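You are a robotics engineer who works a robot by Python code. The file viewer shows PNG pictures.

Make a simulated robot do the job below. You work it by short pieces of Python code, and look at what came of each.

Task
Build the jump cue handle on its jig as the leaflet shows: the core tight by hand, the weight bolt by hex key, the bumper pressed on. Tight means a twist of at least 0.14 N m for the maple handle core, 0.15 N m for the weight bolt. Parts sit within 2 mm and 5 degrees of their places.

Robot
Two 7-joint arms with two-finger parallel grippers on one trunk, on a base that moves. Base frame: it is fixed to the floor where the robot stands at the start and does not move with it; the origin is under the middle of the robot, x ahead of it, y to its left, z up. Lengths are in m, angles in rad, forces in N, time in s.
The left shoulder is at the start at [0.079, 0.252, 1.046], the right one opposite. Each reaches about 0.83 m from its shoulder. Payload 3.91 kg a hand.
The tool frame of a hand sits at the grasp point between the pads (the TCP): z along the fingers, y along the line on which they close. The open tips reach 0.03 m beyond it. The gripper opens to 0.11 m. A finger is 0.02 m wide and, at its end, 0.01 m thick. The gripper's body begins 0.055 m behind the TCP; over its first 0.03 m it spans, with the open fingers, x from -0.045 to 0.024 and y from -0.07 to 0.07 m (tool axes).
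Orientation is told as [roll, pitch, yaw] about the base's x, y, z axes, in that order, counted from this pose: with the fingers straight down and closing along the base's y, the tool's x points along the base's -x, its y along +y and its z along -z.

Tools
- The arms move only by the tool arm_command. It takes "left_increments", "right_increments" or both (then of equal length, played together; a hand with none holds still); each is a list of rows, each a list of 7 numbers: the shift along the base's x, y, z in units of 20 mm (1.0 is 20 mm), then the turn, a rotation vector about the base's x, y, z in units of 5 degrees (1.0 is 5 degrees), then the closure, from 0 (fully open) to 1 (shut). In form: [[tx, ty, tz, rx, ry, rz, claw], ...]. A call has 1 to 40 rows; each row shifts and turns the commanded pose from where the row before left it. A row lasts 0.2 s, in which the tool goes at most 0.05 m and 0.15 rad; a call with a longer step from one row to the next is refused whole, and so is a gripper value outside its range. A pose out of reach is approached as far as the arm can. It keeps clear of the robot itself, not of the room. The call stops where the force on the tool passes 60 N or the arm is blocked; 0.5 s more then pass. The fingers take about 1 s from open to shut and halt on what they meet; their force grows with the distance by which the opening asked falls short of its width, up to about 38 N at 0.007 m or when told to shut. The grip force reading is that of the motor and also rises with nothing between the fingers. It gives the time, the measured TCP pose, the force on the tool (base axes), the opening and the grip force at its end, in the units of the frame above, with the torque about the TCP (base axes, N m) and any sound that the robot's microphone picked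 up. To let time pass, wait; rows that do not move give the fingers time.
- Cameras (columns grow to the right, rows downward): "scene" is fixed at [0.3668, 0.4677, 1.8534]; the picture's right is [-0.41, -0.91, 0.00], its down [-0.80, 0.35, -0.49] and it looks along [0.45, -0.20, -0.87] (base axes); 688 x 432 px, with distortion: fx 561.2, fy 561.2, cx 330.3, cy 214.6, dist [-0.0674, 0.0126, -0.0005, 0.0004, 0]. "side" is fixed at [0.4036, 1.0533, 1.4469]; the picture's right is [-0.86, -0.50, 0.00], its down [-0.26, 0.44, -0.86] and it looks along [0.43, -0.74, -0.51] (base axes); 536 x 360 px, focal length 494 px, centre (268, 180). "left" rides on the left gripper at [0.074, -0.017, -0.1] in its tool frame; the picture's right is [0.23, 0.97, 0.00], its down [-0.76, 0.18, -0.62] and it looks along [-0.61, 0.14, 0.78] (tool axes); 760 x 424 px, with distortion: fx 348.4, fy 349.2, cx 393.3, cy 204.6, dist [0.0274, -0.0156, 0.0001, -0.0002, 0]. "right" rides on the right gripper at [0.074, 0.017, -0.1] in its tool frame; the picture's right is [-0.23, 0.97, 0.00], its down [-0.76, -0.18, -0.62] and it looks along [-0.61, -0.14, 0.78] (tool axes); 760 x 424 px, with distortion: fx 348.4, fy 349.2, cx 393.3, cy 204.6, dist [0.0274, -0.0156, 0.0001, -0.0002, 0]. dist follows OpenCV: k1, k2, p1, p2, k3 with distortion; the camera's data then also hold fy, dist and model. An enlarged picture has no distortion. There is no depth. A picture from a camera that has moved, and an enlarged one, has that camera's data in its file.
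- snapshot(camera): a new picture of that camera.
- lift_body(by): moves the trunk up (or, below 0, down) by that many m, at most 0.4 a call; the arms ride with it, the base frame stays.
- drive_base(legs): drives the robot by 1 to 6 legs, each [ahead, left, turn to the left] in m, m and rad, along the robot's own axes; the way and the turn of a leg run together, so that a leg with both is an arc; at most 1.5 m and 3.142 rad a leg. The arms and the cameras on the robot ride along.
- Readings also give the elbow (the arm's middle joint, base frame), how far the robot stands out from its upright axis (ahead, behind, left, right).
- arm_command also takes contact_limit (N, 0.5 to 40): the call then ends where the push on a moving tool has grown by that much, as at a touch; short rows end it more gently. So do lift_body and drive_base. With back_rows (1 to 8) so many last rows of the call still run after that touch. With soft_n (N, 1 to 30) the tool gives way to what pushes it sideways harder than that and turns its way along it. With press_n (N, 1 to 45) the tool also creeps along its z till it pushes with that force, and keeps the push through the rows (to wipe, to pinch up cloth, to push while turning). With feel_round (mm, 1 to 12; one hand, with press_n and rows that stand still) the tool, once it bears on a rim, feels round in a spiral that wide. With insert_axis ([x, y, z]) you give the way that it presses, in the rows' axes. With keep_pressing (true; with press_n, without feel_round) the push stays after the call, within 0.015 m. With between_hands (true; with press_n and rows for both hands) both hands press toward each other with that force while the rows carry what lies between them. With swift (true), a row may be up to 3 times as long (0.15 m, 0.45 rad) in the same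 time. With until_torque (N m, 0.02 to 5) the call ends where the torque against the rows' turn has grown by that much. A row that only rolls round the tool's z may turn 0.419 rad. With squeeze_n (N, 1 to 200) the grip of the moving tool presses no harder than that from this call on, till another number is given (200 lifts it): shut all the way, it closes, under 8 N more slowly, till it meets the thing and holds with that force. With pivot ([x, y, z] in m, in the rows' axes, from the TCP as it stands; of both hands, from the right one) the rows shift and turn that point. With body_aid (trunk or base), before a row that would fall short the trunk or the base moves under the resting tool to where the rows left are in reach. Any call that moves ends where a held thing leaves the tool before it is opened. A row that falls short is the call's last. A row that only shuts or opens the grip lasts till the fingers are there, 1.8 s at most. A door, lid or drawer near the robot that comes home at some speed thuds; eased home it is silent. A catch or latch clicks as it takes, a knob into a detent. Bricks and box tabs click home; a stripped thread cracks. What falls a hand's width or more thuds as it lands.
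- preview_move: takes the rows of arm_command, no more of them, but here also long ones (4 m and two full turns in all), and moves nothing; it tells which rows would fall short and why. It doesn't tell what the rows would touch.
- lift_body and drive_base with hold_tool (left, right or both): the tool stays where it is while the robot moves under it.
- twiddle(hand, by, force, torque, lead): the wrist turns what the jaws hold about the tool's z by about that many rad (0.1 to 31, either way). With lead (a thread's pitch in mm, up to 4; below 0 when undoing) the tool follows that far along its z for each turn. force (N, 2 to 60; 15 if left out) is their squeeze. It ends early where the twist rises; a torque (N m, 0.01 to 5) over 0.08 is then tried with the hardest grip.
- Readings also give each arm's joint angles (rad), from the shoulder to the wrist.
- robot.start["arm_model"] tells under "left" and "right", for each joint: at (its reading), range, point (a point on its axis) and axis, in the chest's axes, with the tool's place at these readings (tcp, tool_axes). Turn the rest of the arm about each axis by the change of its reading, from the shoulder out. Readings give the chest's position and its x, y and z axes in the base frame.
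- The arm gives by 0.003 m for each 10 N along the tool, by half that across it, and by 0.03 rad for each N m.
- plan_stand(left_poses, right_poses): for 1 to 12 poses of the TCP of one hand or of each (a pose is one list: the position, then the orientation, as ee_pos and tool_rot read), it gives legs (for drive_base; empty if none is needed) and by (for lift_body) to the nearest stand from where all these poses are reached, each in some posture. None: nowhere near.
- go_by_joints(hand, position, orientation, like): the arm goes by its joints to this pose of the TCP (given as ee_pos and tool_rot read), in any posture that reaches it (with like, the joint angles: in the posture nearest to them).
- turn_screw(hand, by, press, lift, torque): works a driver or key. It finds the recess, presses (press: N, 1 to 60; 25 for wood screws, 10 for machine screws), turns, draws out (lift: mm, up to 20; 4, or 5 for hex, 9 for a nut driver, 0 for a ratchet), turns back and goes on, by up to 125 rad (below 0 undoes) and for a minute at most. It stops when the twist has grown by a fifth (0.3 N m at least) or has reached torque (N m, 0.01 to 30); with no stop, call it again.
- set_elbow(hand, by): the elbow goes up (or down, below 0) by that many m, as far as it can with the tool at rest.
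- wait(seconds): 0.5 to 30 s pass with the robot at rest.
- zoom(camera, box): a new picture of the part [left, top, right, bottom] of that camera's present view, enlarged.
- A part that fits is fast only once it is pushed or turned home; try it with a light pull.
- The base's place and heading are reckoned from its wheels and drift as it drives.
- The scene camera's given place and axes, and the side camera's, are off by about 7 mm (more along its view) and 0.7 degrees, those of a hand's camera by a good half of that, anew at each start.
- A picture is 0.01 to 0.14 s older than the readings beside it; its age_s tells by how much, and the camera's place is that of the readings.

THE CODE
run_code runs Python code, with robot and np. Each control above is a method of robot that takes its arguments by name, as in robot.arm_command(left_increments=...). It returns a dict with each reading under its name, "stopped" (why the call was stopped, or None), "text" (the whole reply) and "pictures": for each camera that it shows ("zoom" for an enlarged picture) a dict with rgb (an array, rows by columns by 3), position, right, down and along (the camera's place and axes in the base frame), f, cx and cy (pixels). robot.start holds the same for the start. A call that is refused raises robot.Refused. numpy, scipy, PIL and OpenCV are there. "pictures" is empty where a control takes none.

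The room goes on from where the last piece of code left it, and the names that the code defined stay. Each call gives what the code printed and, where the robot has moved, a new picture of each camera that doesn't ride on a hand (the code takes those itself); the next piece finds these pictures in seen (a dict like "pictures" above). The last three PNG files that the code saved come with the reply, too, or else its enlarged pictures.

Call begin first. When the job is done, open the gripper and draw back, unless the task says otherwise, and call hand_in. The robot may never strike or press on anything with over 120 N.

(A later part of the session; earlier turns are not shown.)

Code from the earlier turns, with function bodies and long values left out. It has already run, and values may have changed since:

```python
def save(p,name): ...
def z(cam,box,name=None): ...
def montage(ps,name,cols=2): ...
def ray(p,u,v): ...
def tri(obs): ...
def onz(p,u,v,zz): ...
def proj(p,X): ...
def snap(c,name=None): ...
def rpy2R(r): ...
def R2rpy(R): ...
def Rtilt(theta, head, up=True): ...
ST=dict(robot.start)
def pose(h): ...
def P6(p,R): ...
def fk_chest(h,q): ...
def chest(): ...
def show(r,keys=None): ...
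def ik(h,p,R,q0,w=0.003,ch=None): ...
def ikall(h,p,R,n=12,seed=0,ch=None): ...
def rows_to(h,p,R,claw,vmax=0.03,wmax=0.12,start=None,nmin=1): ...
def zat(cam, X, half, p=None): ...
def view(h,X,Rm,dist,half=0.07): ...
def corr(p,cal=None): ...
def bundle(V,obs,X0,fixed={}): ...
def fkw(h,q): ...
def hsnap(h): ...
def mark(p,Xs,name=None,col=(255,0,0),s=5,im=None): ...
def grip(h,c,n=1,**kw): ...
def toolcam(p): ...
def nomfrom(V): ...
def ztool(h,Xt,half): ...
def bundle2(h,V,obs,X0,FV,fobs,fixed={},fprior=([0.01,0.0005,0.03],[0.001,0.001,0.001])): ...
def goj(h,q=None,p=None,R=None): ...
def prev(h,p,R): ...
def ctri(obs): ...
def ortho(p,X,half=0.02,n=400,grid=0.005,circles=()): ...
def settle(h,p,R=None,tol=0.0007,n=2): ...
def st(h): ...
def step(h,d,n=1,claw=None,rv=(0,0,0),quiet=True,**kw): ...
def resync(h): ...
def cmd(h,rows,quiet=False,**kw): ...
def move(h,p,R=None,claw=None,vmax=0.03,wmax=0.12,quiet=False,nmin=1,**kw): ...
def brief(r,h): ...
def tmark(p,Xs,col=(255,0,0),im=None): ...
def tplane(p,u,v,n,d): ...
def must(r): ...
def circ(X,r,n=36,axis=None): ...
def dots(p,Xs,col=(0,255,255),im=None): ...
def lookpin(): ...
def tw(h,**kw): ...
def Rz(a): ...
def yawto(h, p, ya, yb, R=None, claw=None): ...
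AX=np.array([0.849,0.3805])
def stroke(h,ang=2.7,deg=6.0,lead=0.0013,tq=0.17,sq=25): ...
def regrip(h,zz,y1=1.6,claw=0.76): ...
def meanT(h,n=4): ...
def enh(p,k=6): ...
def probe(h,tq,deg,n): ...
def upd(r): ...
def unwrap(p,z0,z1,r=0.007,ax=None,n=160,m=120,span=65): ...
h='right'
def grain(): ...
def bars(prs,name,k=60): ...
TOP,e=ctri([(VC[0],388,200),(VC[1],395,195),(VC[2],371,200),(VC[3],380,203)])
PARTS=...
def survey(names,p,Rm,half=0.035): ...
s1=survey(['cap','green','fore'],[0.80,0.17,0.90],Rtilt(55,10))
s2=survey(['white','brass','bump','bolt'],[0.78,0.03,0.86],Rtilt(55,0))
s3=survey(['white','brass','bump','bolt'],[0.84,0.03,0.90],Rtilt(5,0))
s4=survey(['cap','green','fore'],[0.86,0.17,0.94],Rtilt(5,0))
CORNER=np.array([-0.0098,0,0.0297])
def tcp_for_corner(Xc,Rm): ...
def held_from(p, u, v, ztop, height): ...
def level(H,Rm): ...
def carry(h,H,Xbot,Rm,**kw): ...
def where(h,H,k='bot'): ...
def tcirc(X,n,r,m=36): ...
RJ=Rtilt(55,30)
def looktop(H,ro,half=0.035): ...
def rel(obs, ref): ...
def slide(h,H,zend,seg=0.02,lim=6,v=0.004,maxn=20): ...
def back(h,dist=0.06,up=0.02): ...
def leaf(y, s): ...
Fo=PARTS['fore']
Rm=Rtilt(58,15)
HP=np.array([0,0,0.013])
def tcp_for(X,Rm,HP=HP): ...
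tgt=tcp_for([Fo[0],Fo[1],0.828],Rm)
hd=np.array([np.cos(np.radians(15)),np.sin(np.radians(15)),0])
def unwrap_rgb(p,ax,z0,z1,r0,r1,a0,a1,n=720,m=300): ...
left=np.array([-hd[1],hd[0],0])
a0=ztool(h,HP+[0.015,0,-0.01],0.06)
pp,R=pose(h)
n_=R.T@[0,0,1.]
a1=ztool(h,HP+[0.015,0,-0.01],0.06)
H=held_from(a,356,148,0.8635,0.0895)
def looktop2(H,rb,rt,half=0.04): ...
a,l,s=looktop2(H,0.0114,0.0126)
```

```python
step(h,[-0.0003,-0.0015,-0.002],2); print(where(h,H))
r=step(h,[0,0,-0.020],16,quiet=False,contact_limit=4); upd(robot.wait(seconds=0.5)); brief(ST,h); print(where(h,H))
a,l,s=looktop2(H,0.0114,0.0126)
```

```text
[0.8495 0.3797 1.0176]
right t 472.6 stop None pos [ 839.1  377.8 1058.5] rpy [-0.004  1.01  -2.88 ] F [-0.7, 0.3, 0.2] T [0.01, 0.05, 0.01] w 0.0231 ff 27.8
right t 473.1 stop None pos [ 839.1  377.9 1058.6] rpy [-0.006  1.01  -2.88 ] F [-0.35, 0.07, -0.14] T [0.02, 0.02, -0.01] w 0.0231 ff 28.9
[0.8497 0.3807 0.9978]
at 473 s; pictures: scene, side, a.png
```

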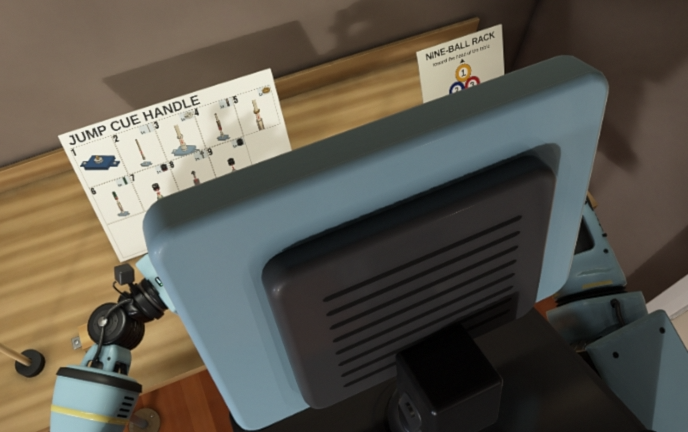

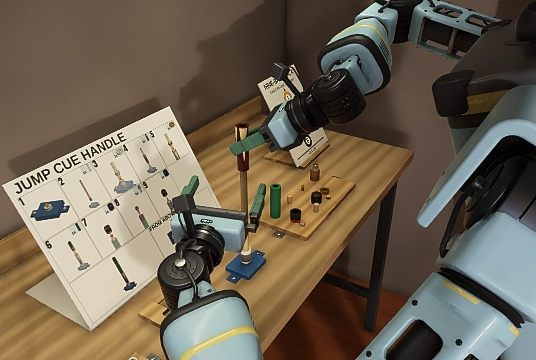

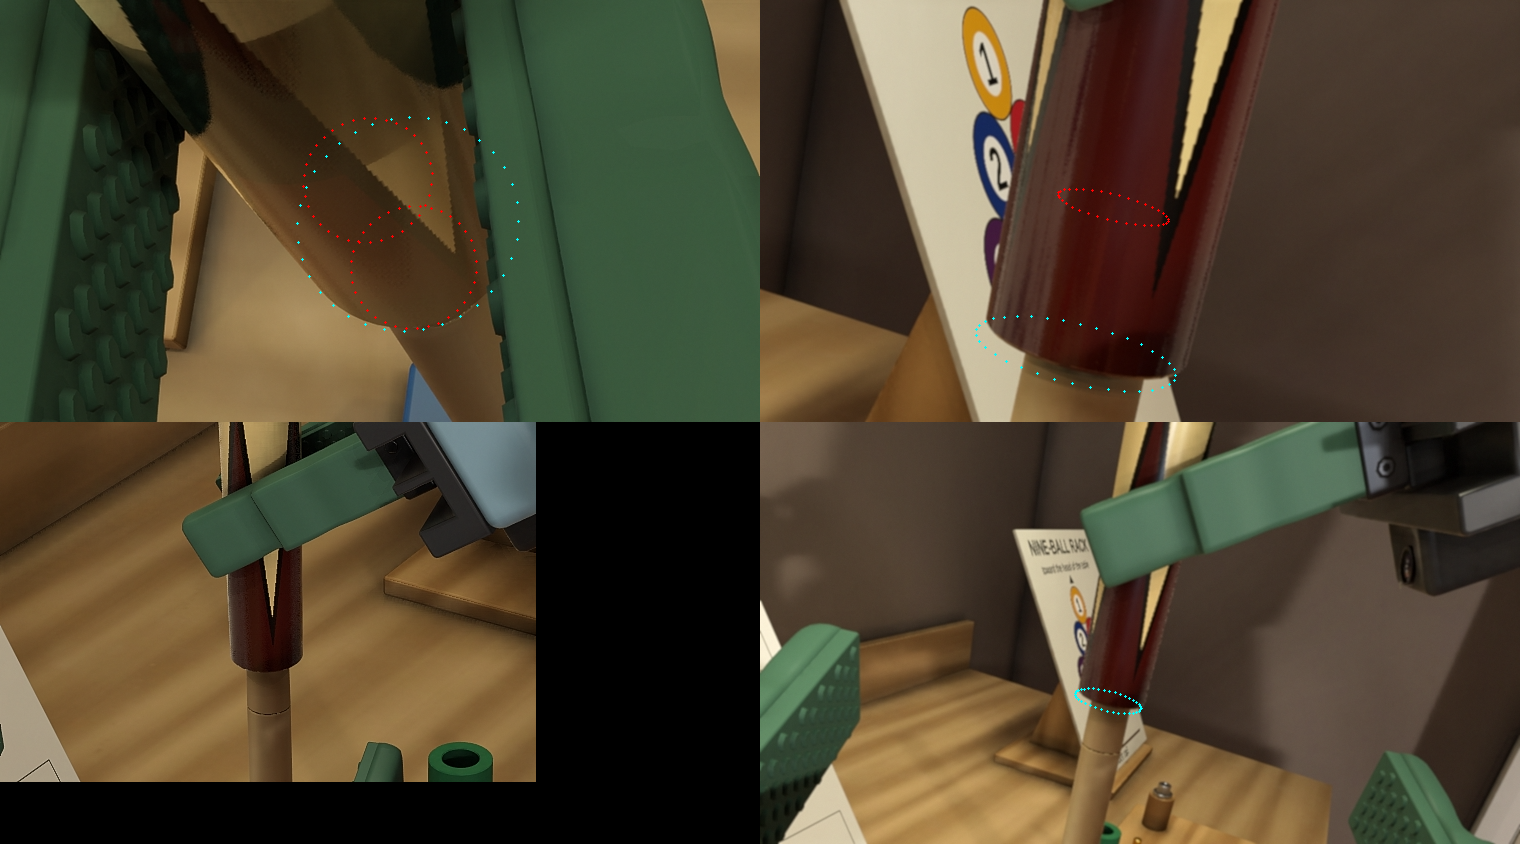

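```python
LOBS=([0.815,0.49,1.01],Rtilt(100,-72)); LBACK=([0.80,0.545,1.01],Rtilt(100,-72))
must(move('left',*LBACK,quiet=True,vmax=0.02))
r=slide(h,H,0.813,lim=7)
a=ztool(h,H['bot'],0.05); s=zat('side',[AX[0],AX[1],0.83],0.05); montage([a,s],'a.png')
```

```text
0 [849.5 379.2 977.9] [-0.13  0.28 -0.31] 0.0231
1 [848.7 380.  958.8] [0.15 0.19 0.28] 0.0231
2 [848.5 380.7 938.2] [ 0.33 -0.43 -0.29] 0.0231
3 [849.3 381.1 920. ] [ 0.17  0.24 -0.33] 0.0231
4 [847.9 380.4 897.4] [ 0.52 -0.14 -0.06] 0.0231
5 [848.4 380.3 878. ] [-0.01 -0.05 -0.26] 0.0231
6 [850.1 380.1 857.8] [-0.23  0.59 -0.38] 0.0231
7 [848.9 380.3 838.2] [-0.12  0.61 -0.11] 0.0231
8 [849.5 381.6 818.8] [ 0.15 -0.16 -0.47] 0.0231
9 [848.1 381.1 813.4] [-0.32 -0.08 -0.36] 0.0231
at 492 s; pictures: scene, side, a.png
```

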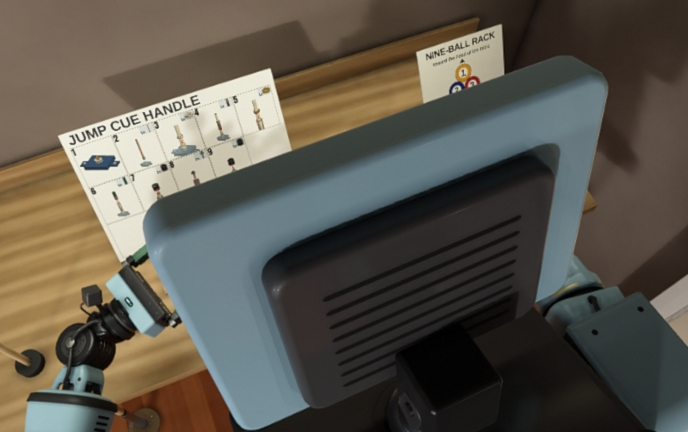

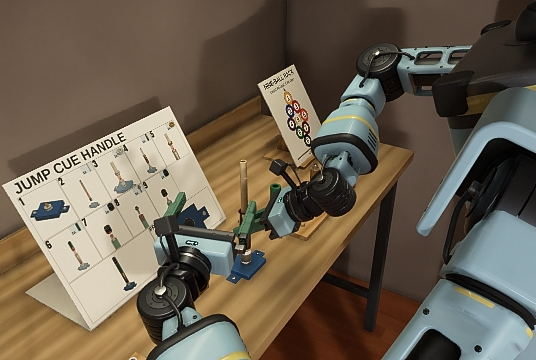

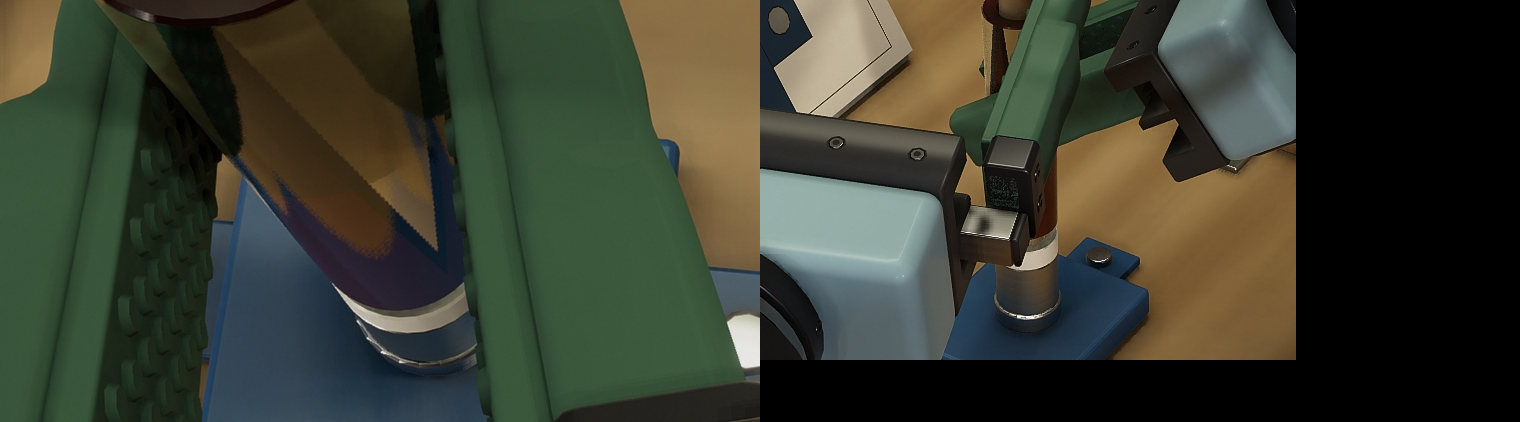

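```python
r=step(h,[0,0,-0.011],11,quiet=False,contact_limit=3); print(where(h,H))
grip(h,0.6,1)
back(h,0.065,0.02); upd(robot.wait(seconds=0.5))
a=zat(h,[AX[0],AX[1],0.81],0.05); a2=zat(h,[AX[0],AX[1],0.85],0.08)
montage([a,a2],'a.png')
print('peg brass',ctri([(s2,363,213),(s3,367,158)]))
print('peg tall',ctri([(s1,489,241),(s4,464,143)]))
print('peg cap',ctri([(s1,382,241),(s4,375,153)]))
```

```text
right t 493.6 stop stopped in row 8 (right hand): the force on the tool changed by as much as was asked; the commanded pose now lies on the row's line, as far along as the tool got pos [837.5 378.9 868.8] rpy [-0.006  1.01  -2.88 ] F [-0.1, -1.0, 0.9] T [0.01, 0.0, 0.0] w 0.0231 ff 28.4
   >> stopped in row 8 (right hand): the force on the tool changed by as much as was asked; the commanded pose now lies on the row's line, as far along as the tool got
[0.8481 0.3817 0.808 ]
right t 494.2 stop None pos [837.5 378.8 868.8] rpy [-0.006  1.01  -2.882] F [0.0, 0.27, -0.22] T [0.02, 0.0, 0.01] w 0.0441 ff 0.1
peg brass (array([0.8033, 0.0619, 0.7783]), [0.43, 0.43])
peg tall (array([0.804 , 0.1309, 0.7906]), [0.25, 0.25])
peg cap (array([0.8054, 0.2018, 0.7772]), [0.58, 0.58])
at 496 s; pictures: scene, side, a.png
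```

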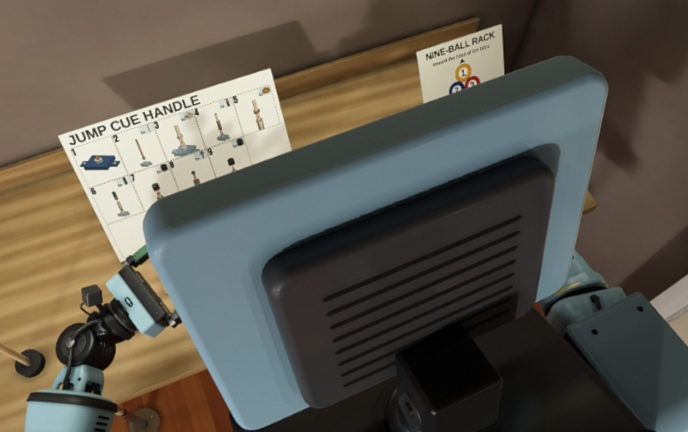

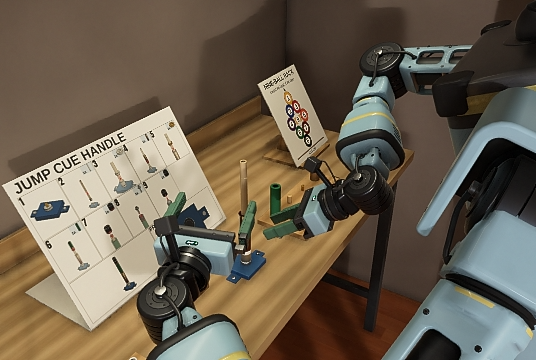

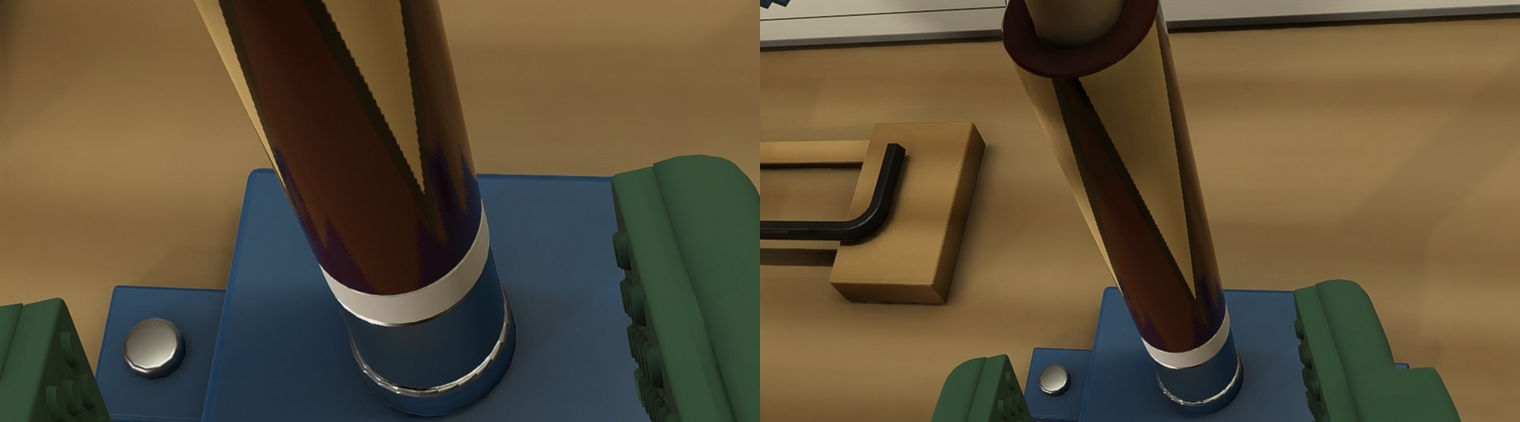

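```python
Rm=Rtilt(55,0); W=PARTS['brass']
must(move(h,[0.78,0.30,0.93],Rtilt(56,10),quiet=True))
must(move(h,[0.79,0.05,0.90],Rm,claw=0.67,quiet=True))
must(move('left',*LOBS,quiet=True,vmax=0.02))
tgt=tcp_for_corner([W[0]+0.0015,W[1]-0.0005,0.7745],Rm)
must(move(h,tgt+[0,0,0.04],Rm,quiet=True,vmax=0.015))
must(move(h,tgt+[0,0,0.012],Rm,vmax=0.008,contact_limit=4)); upd(robot.wait(seconds=0.5))
a=zat(h,W,0.06); b=zat('side',W,0.06)
pp,R=pose(h); print(pp+R@CORNER, W)
montage([dots(a,circ(W,0.0126)),b['rgb']],'a.png')
```

```text
right t 503.5 stop None pos [808.8  37.5 810.9] rpy [0.   0.96 3.14] F [0.2, -0.6, 0.3] T [-0.01, -0.02, -0.01] w 0.0356 ff 0.0
[0.8273 0.0374 0.7858] [0.8248 0.0387 0.7806]
at 504 s; pictures: scene, side, a.png
```

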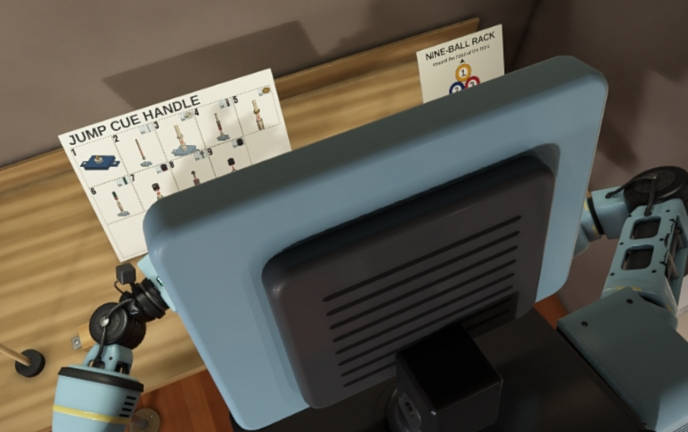

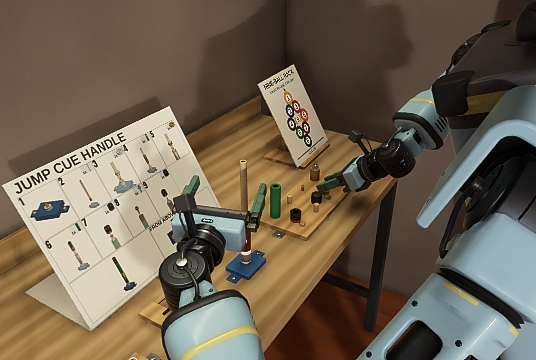

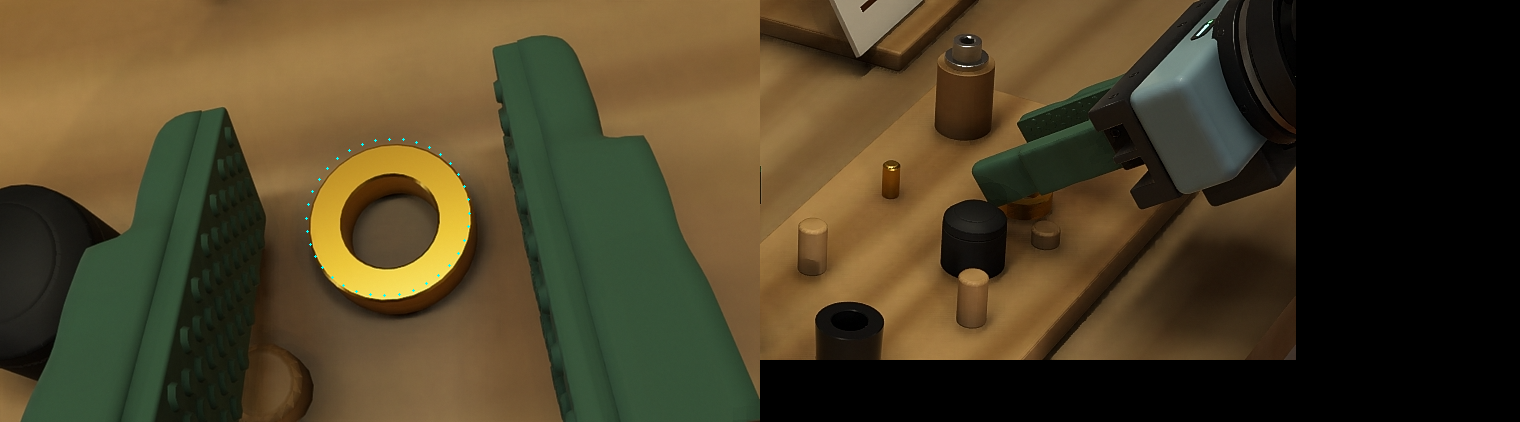

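```python
r=move(h,tgt+[-0.0008,0.0003,-0.004],Rm,vmax=0.001,contact_limit=2.5)
pp,R=pose(h); print('corner',pp+R@CORNER)
step(h,[0,0,0.0010],1,quiet=True)
grip(h,0.72,1,quiet=True)
grip(h,1.0,2,squeeze_n=25)
a=ztool(h,CORNER,0.035)
must(step(h,[0,0,0.012],4,quiet=False)); upd(robot.wait(seconds=0.5))
a1=ztool(h,CORNER,0.035); b=zat('side',W,0.05)
montage([a,a1,b],'a.png')
```

```text
right t 507.3 stop stopped in row 14 (right hand): the force on the tool changed by as much as was asked; the commanded pose now lies on the row's line, as far along as the tool got pos [807.5  38.7 799.1] rpy [0.    0.96  3.138] F [-0.1, 0.5, 0.1] T [0.02, -0.01, 0.0] w 0.0356 ff 0.1
   >> stopped in row 14 (right hand): the force on the tool changed by as much as was asked; the commanded pose now lies on the row's line, as far along as the tool got
corner [0.8262 0.0386 0.774 ]
right t 509.4 stop None pos [807.1  40.1 799.9] rpy [0.    0.96  3.138] F [-0.01, -0.09, -0.03] T [0.01, -0.02, 0.01] w 0.0237 ff 21.4
right t 510.5 stop None pos [805.7  38.2 812.4] rpy [0.    0.96  3.138] F [-0.2, 0.2, -0.5] T [-0.02, -0.01, 0.0] w 0.0237 ff 21.9
at 511 s; pictures: scene, side, a.png
```

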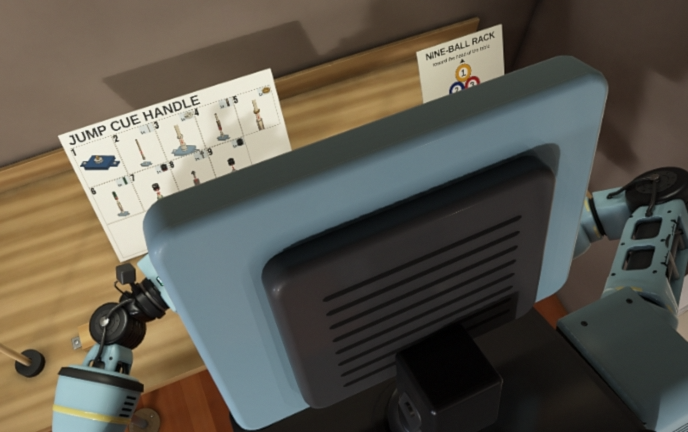

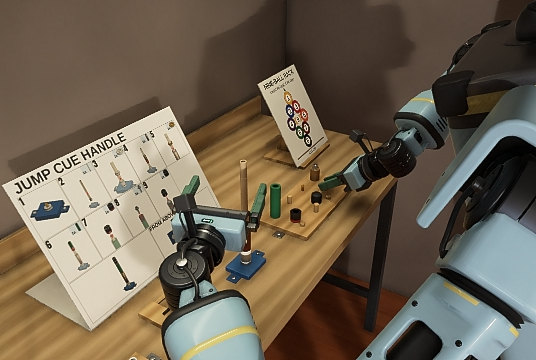

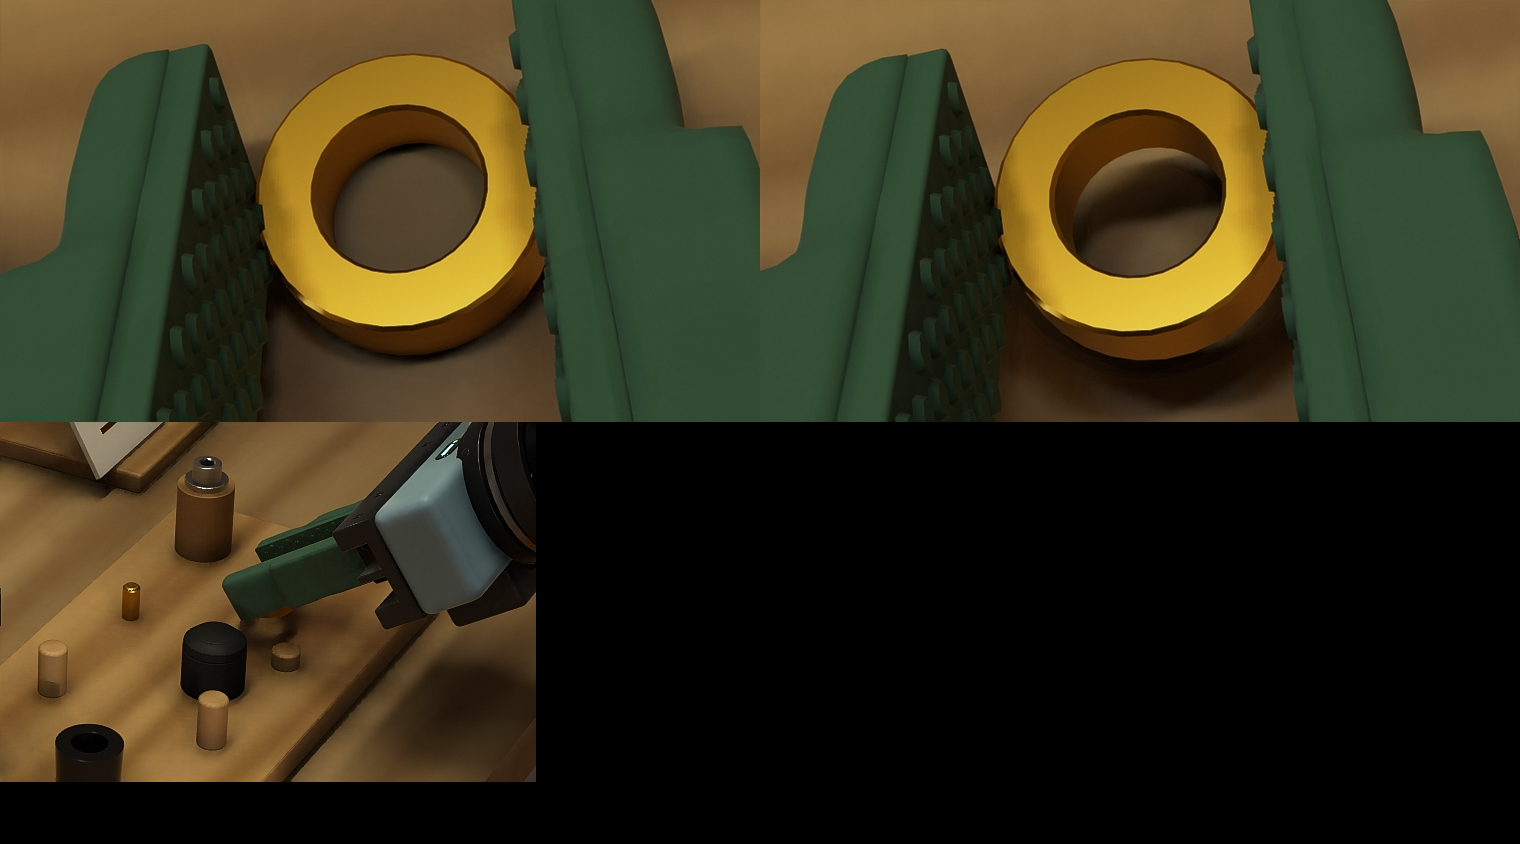

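```python
H=held_from(a,399,189,0.7812,0.0075); print(H)
carry(h,H,[0.815,0.035,0.84],Rtilt(55,0),vmax=0.008,quiet=True)
carry(h,H,[0.80,0.12,0.93],Rtilt(55,10),vmax=0.012,quiet=True)
carry(h,H,[0.82,0.30,1.035],RJ,vmax=0.012,quiet=True)
carry(h,H,TOP+[0,0,0.02],RJ,vmax=0.012,quiet=True)
carry(h,H,TOP+[0.001,0.0007,0.004],RJ,vmax=0.005); upd(robot.wait(seconds=0.5)); st(h); print(where(h,H))
a,l,s=looktop(H,0.0126)
```

```text
{'top': array([-0.0051,  0.0001,  0.0254]), 'bot': array([-0.0112,  0.0001,  0.0297]), 'n': array([ 0.8192, -0.    , -0.5735]), 'R': array([[ 0.5735, -0.0036,  0.8192],
       [-0.0021, -1.    , -0.0029],
       [ 0.8192, -0.    , -0.5735]])}
right t 522.6 stop None pos [ 834.7  372.  1045. ] rpy [-0.002  0.96  -2.618] F [0.0, 0.1, 0.1] T [-0.02, 0.0, -0.04] w 0.0237 ff 21.3
523.1 [ 834.6  371.9 1045.2] [-0.002, 0.96, -2.618] [2.107, 0.396, -1.84, 2.047, 0.606, -1.045, -1.627] [0.3521, 0.3481, 1.1937]
[0.8501 0.3808 1.019 ]
at 523 s; pictures: scene, side, a.png
```

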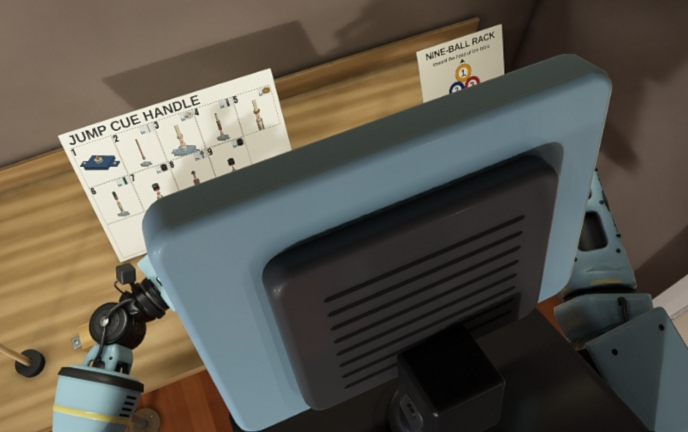

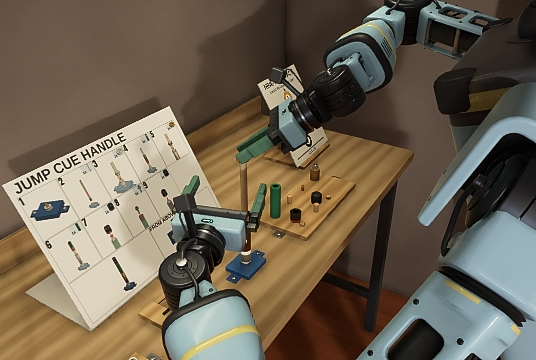

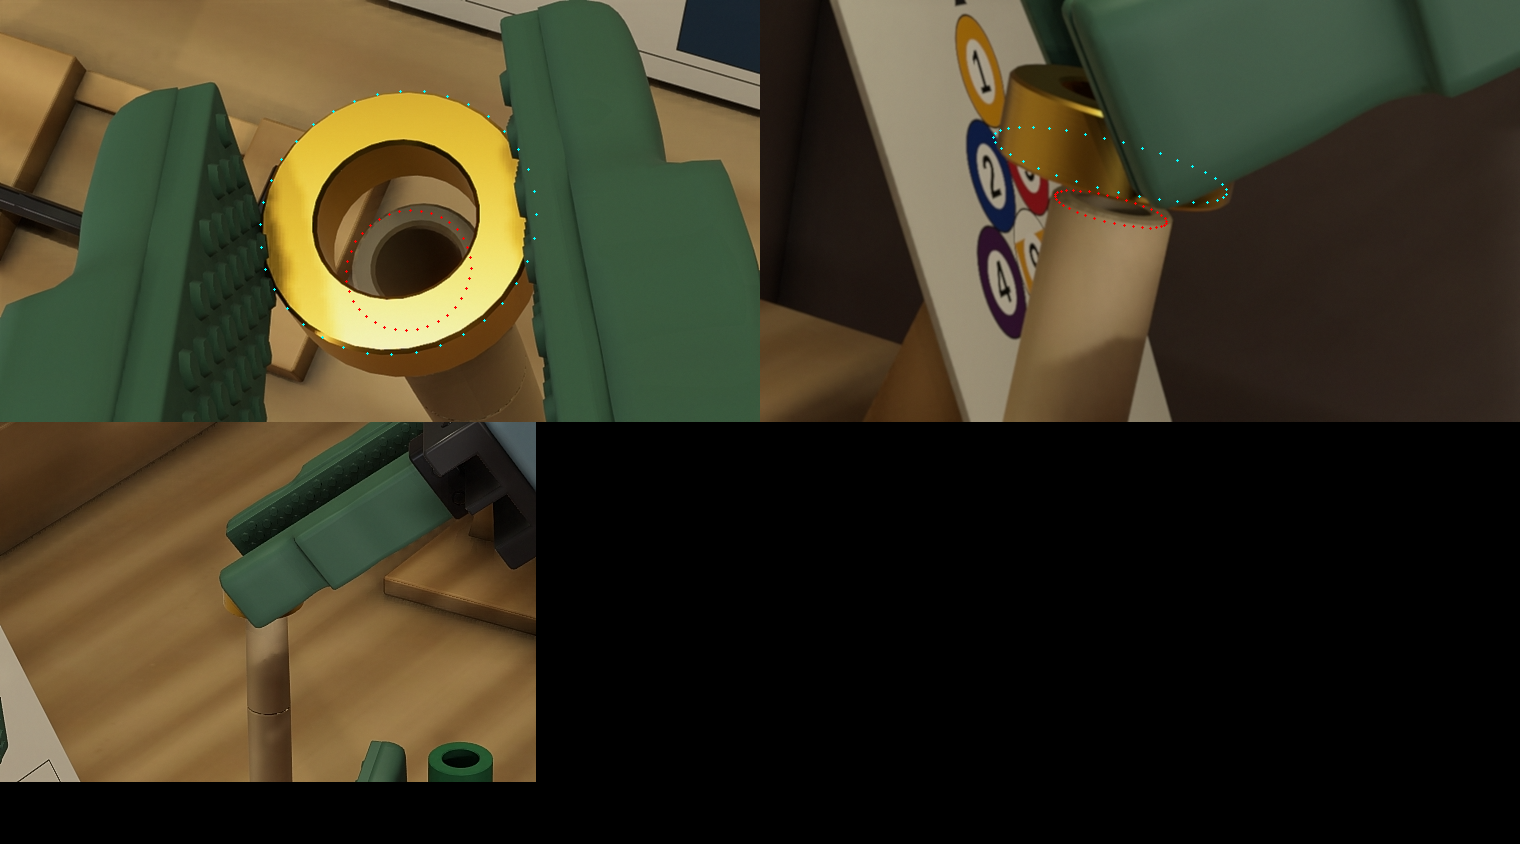

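```python
d,e=rel([(a,(417,267),(396,220),0.0077),(l,(350,207),(355,177),0.0)],TOP); print(d*1000,e)
assert np.linalg.norm(d[:2])<0.002
step(h,[-d[0],-d[1],-0.002],2)
r=must(step(h,[0,0,-0.020],16,quiet=False,contact_limit=4))
must(move('left',*LBACK,quiet=True,vmax=0.02))
r=slide(h,H,0.902)
if r is None:
    r=step(h,[0,0,-0.010],10,quiet=False,contact_limit=3); print(where(h,H))
a=ztool(h,H['top'],0.05); s=zat('side',[AX[0],AX[1],0.90],0.05); l=zat('left',[AX[0],AX[1],0.90],0.05); montage([a,s,l],'a.png')
```

```text
[0.3193 0.2404 3.2718] [-0.03  0.24 -0.22 -0.13]
right t 527.2 stop None pos [ 832.8  372.4 1023.7] rpy [-0.002  0.96  -2.618] F [-0.1, -0.1, -1.2] T [0.0, -0.01, -0.01] w 0.0237 ff 21.9
0 [849.8 380.8 978.3] [-0.32 -0.05 -0.56] 0.0237
1 [849.  381.3 957.7] [-0.12 -1.75  0.4 ] 0.0237
2 [848.3 381.9 938.6] [ 0.25 -1.81  0.1 ] 0.0237
3 [849.7 381.9 918.3] [-0.06 -0.59 -0.42] 0.0237
4 [849.6 380.9 901.2] [ 0.08 -1.95 -0.04] 0.0237
right t 538.6 stop stopped in row 5 (right hand): the force on the tool changed by as much as was asked; the commanded pose now lies on the row's line, as far along as the tool got pos [834.4 372.1 924.2] rpy [-0.002  0.961 -2.618] F [0.7, -0.7, -0.1] T [-0.05, 0.0, 0.0] w 0.0237 ff 22.0
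   >> stopped in row 5 (right hand): the force on the tool changed by as much as was asked; the commanded pose now lies on the row's line, as far along as the tool got
[0.8499 0.381  0.898 ]
at 539 s; pictures: scene, side, a.png
```

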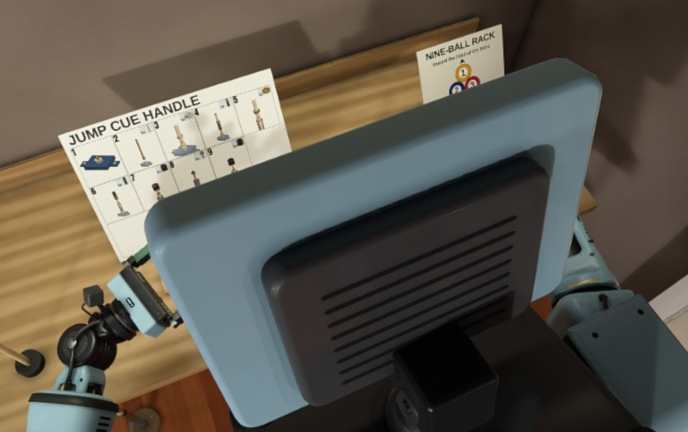

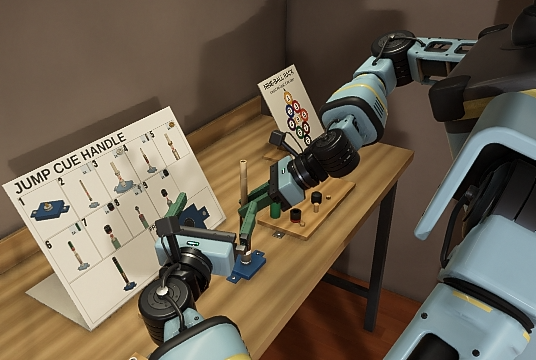

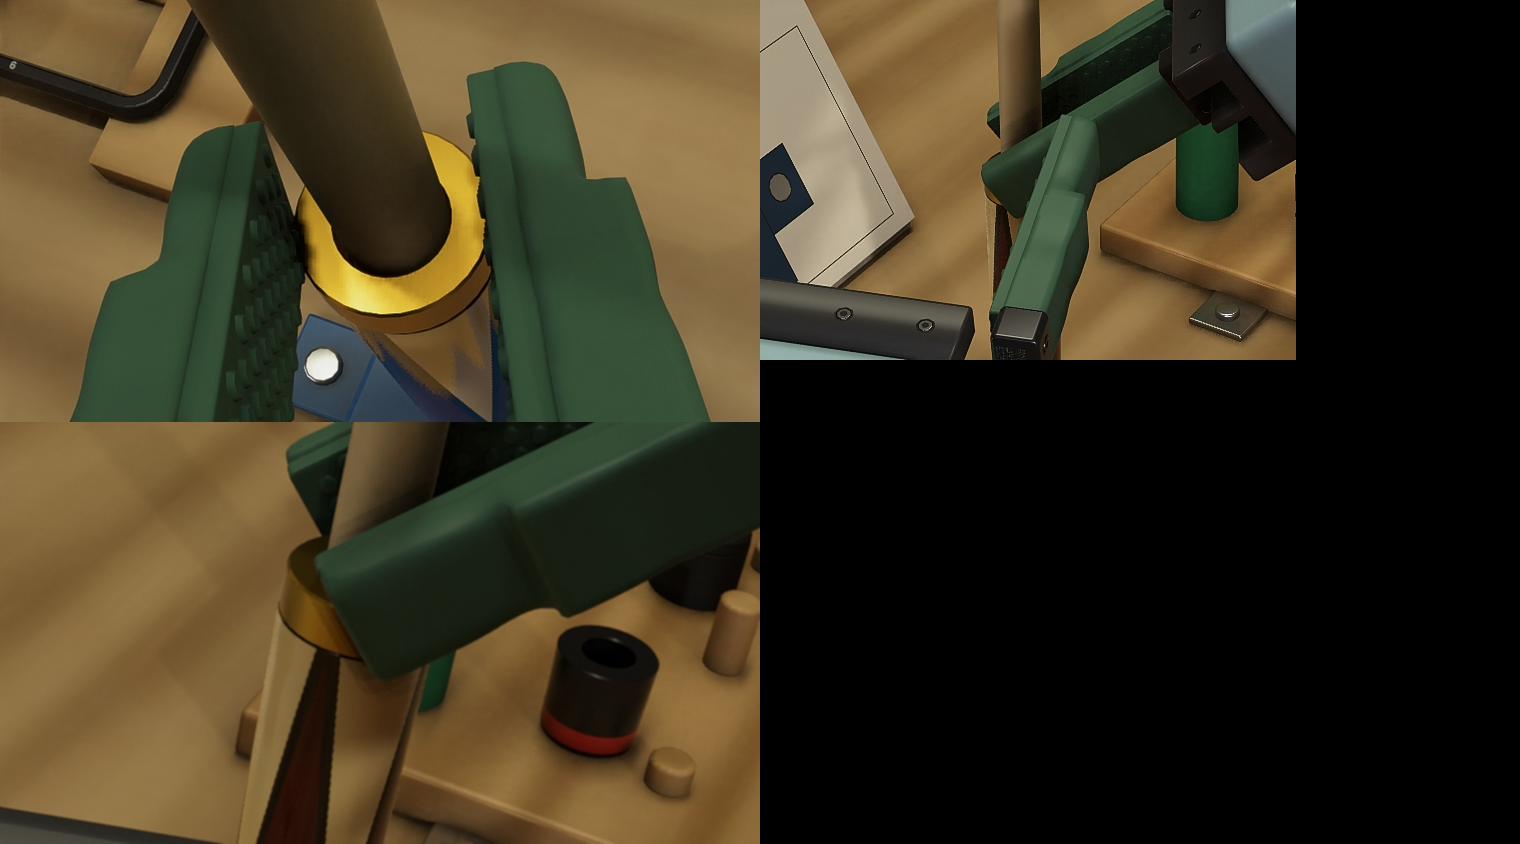

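```python
grip(h,0.6,1,quiet=True); back(h,0.065,0.02)
G=PARTS['green']; Rm=Rtilt(58,15)
tgt=tcp_for([G[0],G[1],0.828],Rm)
must(move(h,[0.79,0.22,0.92],Rm,quiet=True,claw=0.55))
must(move(h,tgt-hd*0.06+[0,0,0.035],Rm,quiet=True))
must(move('left',*LOBS,quiet=True,vmax=0.02))
must(move(h,tgt-hd*0.02+[0,0,0.008],Rm,vmax=0.012,quiet=True))
must(move(h,tgt,Rm,vmax=0.008,quiet=True,claw=0.62)); upd(robot.wait(seconds=0.5)); st(h)
a0=ztool(h,HP+[0.015,0,-0.01],0.06); pp,R=pose(h); n_=R.T@[0,0,1.]
l=zat('left',[AX[0],AX[1],0.90],0.05)
montage([dots(toolcam(a0),tcirc(HP+n_*0.030,n_,0.0126)+tcirc(HP-n_*0.0545,n_,0.0126)),l['rgb']],'a.png')
```

```text
547.5 [870.1 197.6 834.7] [0.001, 1.015, -2.879] [1.705, 0.693, -2.04, 1.894, -0.093, -0.941, -1.307] [0.3549, 0.3486, 1.1863]
at 547 s; pictures: scene, side, a.png
```

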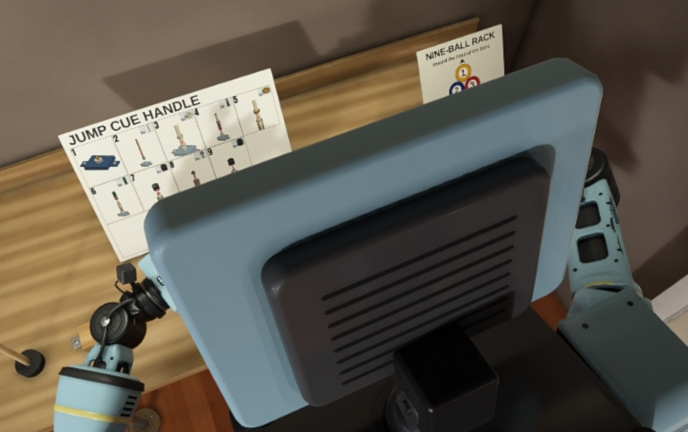

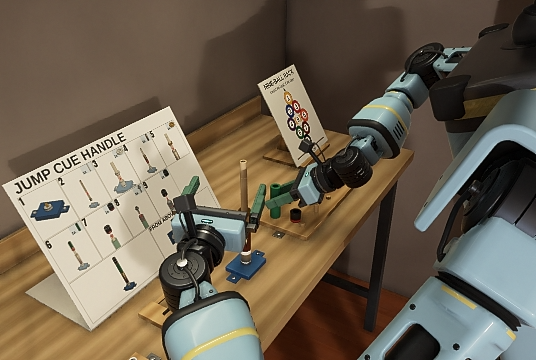

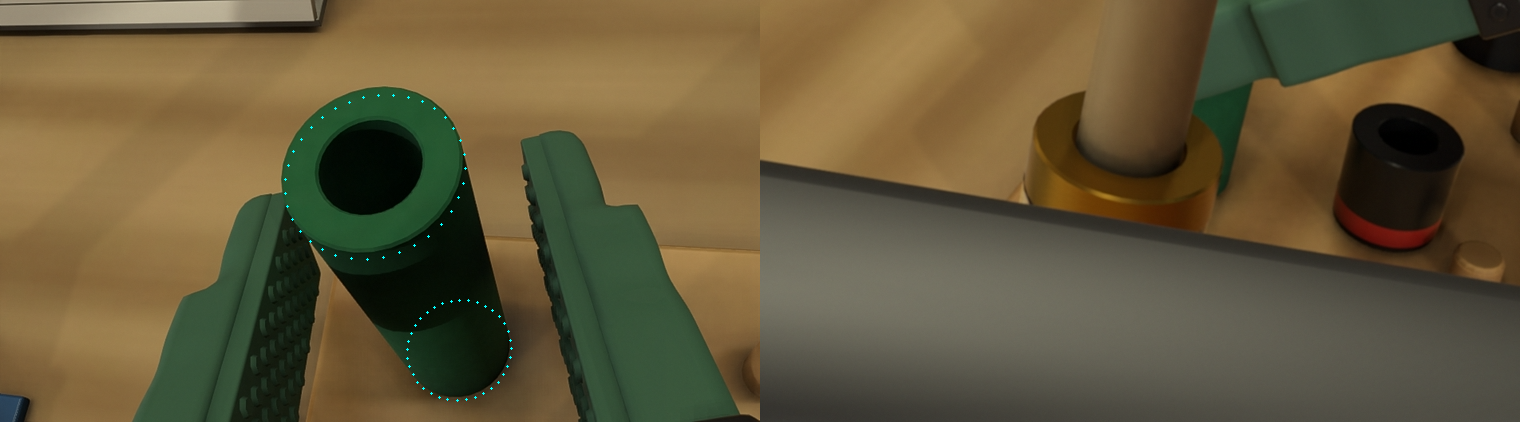

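```python
grip(h,0.71,1,quiet=True); grip(h,1.0,2,squeeze_n=30)
a=ztool(h,HP+[0.015,0,-0.01],0.06)
must(step(h,[0,0,0.035],8,quiet=False,contact_limit=8)); upd(robot.wait(seconds=0.5))
a1=ztool(h,HP+[0.015,0,-0.01],0.06); s=zat('side',[G[0],G[1],0.81],0.05)
montage([a,a1,s],'a.png')
```

```text
right t 549.0 stop None pos [870.1 197.4 834.7] rpy [-0.005  1.009 -2.885] F [0.02, 0.03, 0.26] T [0.0, -0.02, 0.0] w 0.0241 ff 27.8
right t 551.0 stop None pos [868.7 196.8 869.8] rpy [-0.005  1.009 -2.885] F [-0.4, 0.6, 0.1] T [-0.02, 0.02, 0.01] w 0.0241 ff 28.5
at 551 s; pictures: scene, side, a.png
```

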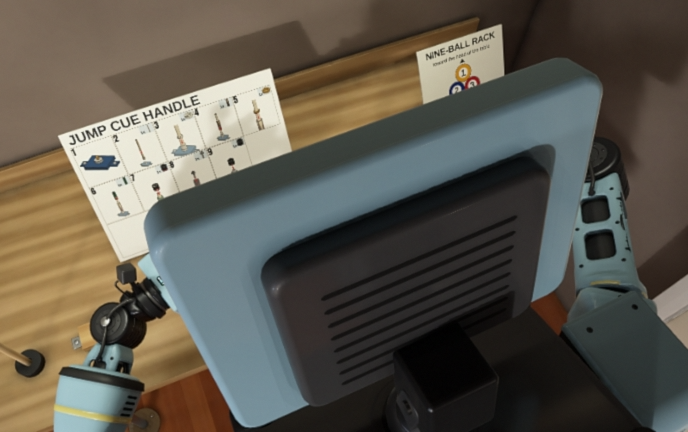

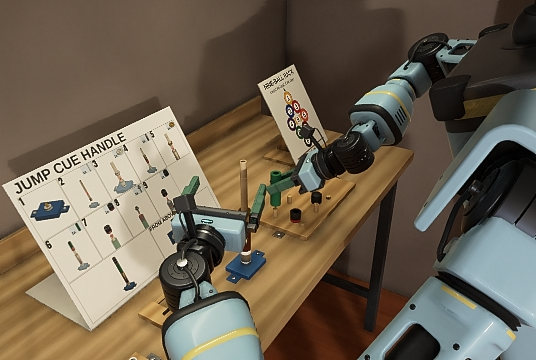

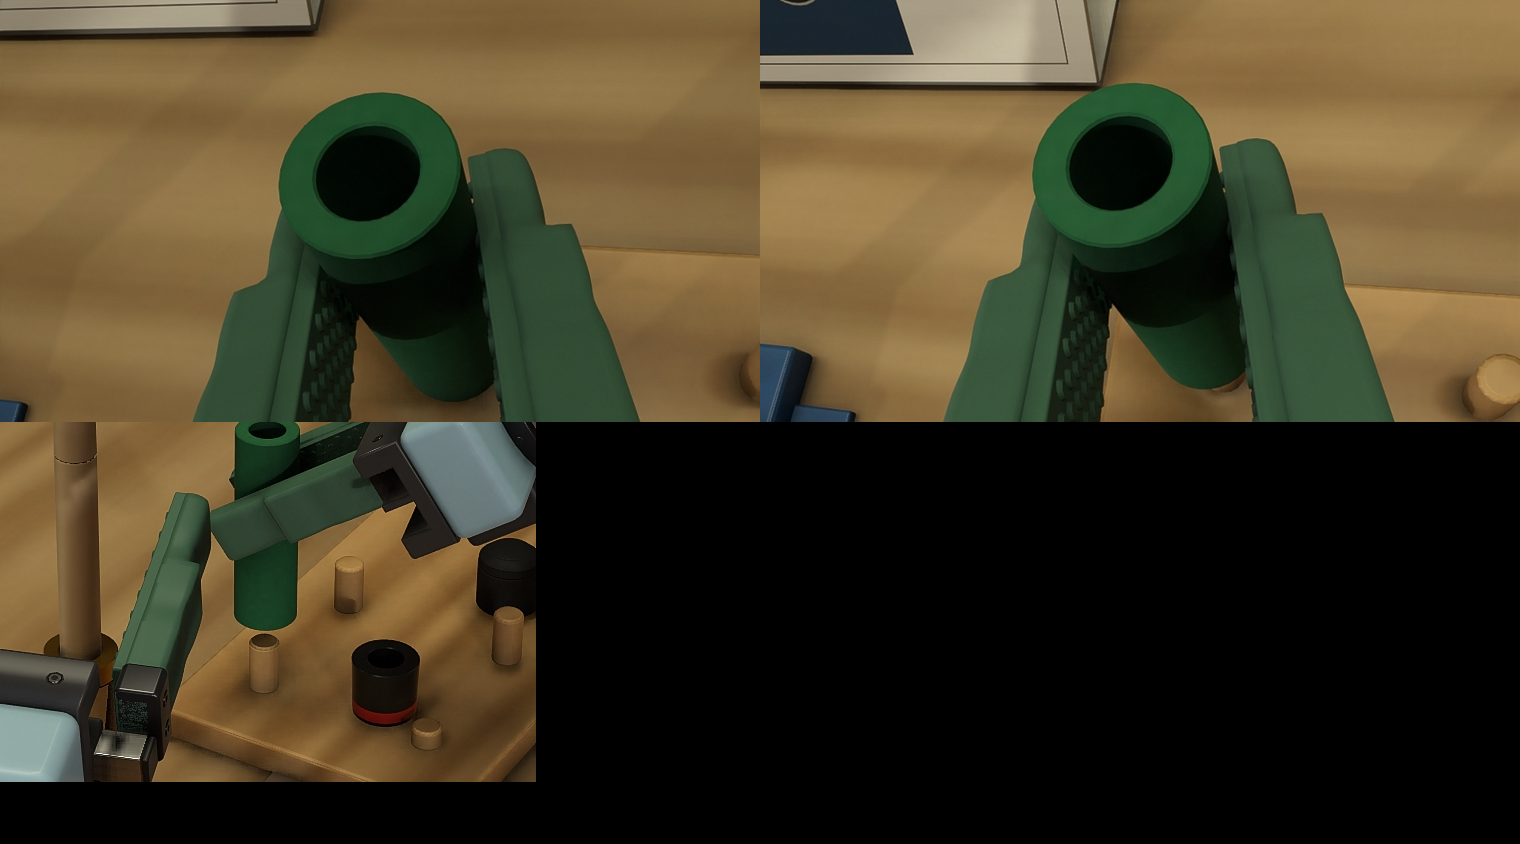

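```python
H=held_from(a,368,173,0.8585,0.085); print(H)
RJ2=Rtilt(58,30)
carry(h,H,[0.875,0.21,0.88],Rm,vmax=0.010,quiet=True)
carry(h,H,[0.855,0.30,1.03],RJ2,vmax=0.012,quiet=True)
carry(h,H,TOP+[0,0,0.016],RJ2,vmax=0.010,quiet=True)
carry(h,H,TOP+[0.0003,0.0,0.005],RJ2,vmax=0.005); upd(robot.wait(seconds=0.5)); st(h); print(where(h,H))
a,l,s=looktop2(H,0.0126,0.0126)
```

```text
{'top': array([ 0.0265,  0.    , -0.0026]), 'bot': array([-0.0455,  0.0003,  0.0426]), 'n': array([ 0.8463, -0.0027, -0.5327]), 'R': array([[ 0.5153,  0.2579,  0.8173],
       [ 0.1352, -0.9662,  0.2196],
       [ 0.8463, -0.0027, -0.5327]])}
right t 560.3 stop None pos [ 838.9  376.  1080.7] rpy [-0.007  1.007 -2.622] F [0.2, 0.3, -0.4] T [-0.01, 0.02, 0.03] w 0.0241 ff 29.1
560.8 [ 838.8  376.1 1080.6] [-0.007, 1.007, -2.622] [2.255, 0.394, -1.85, 2.061, 0.667, -1.019, -1.59] [0.3544, 0.3491, 1.1832]
[0.849  0.3819 1.0194]
at 561 s; pictures: scene, side, a.png
```

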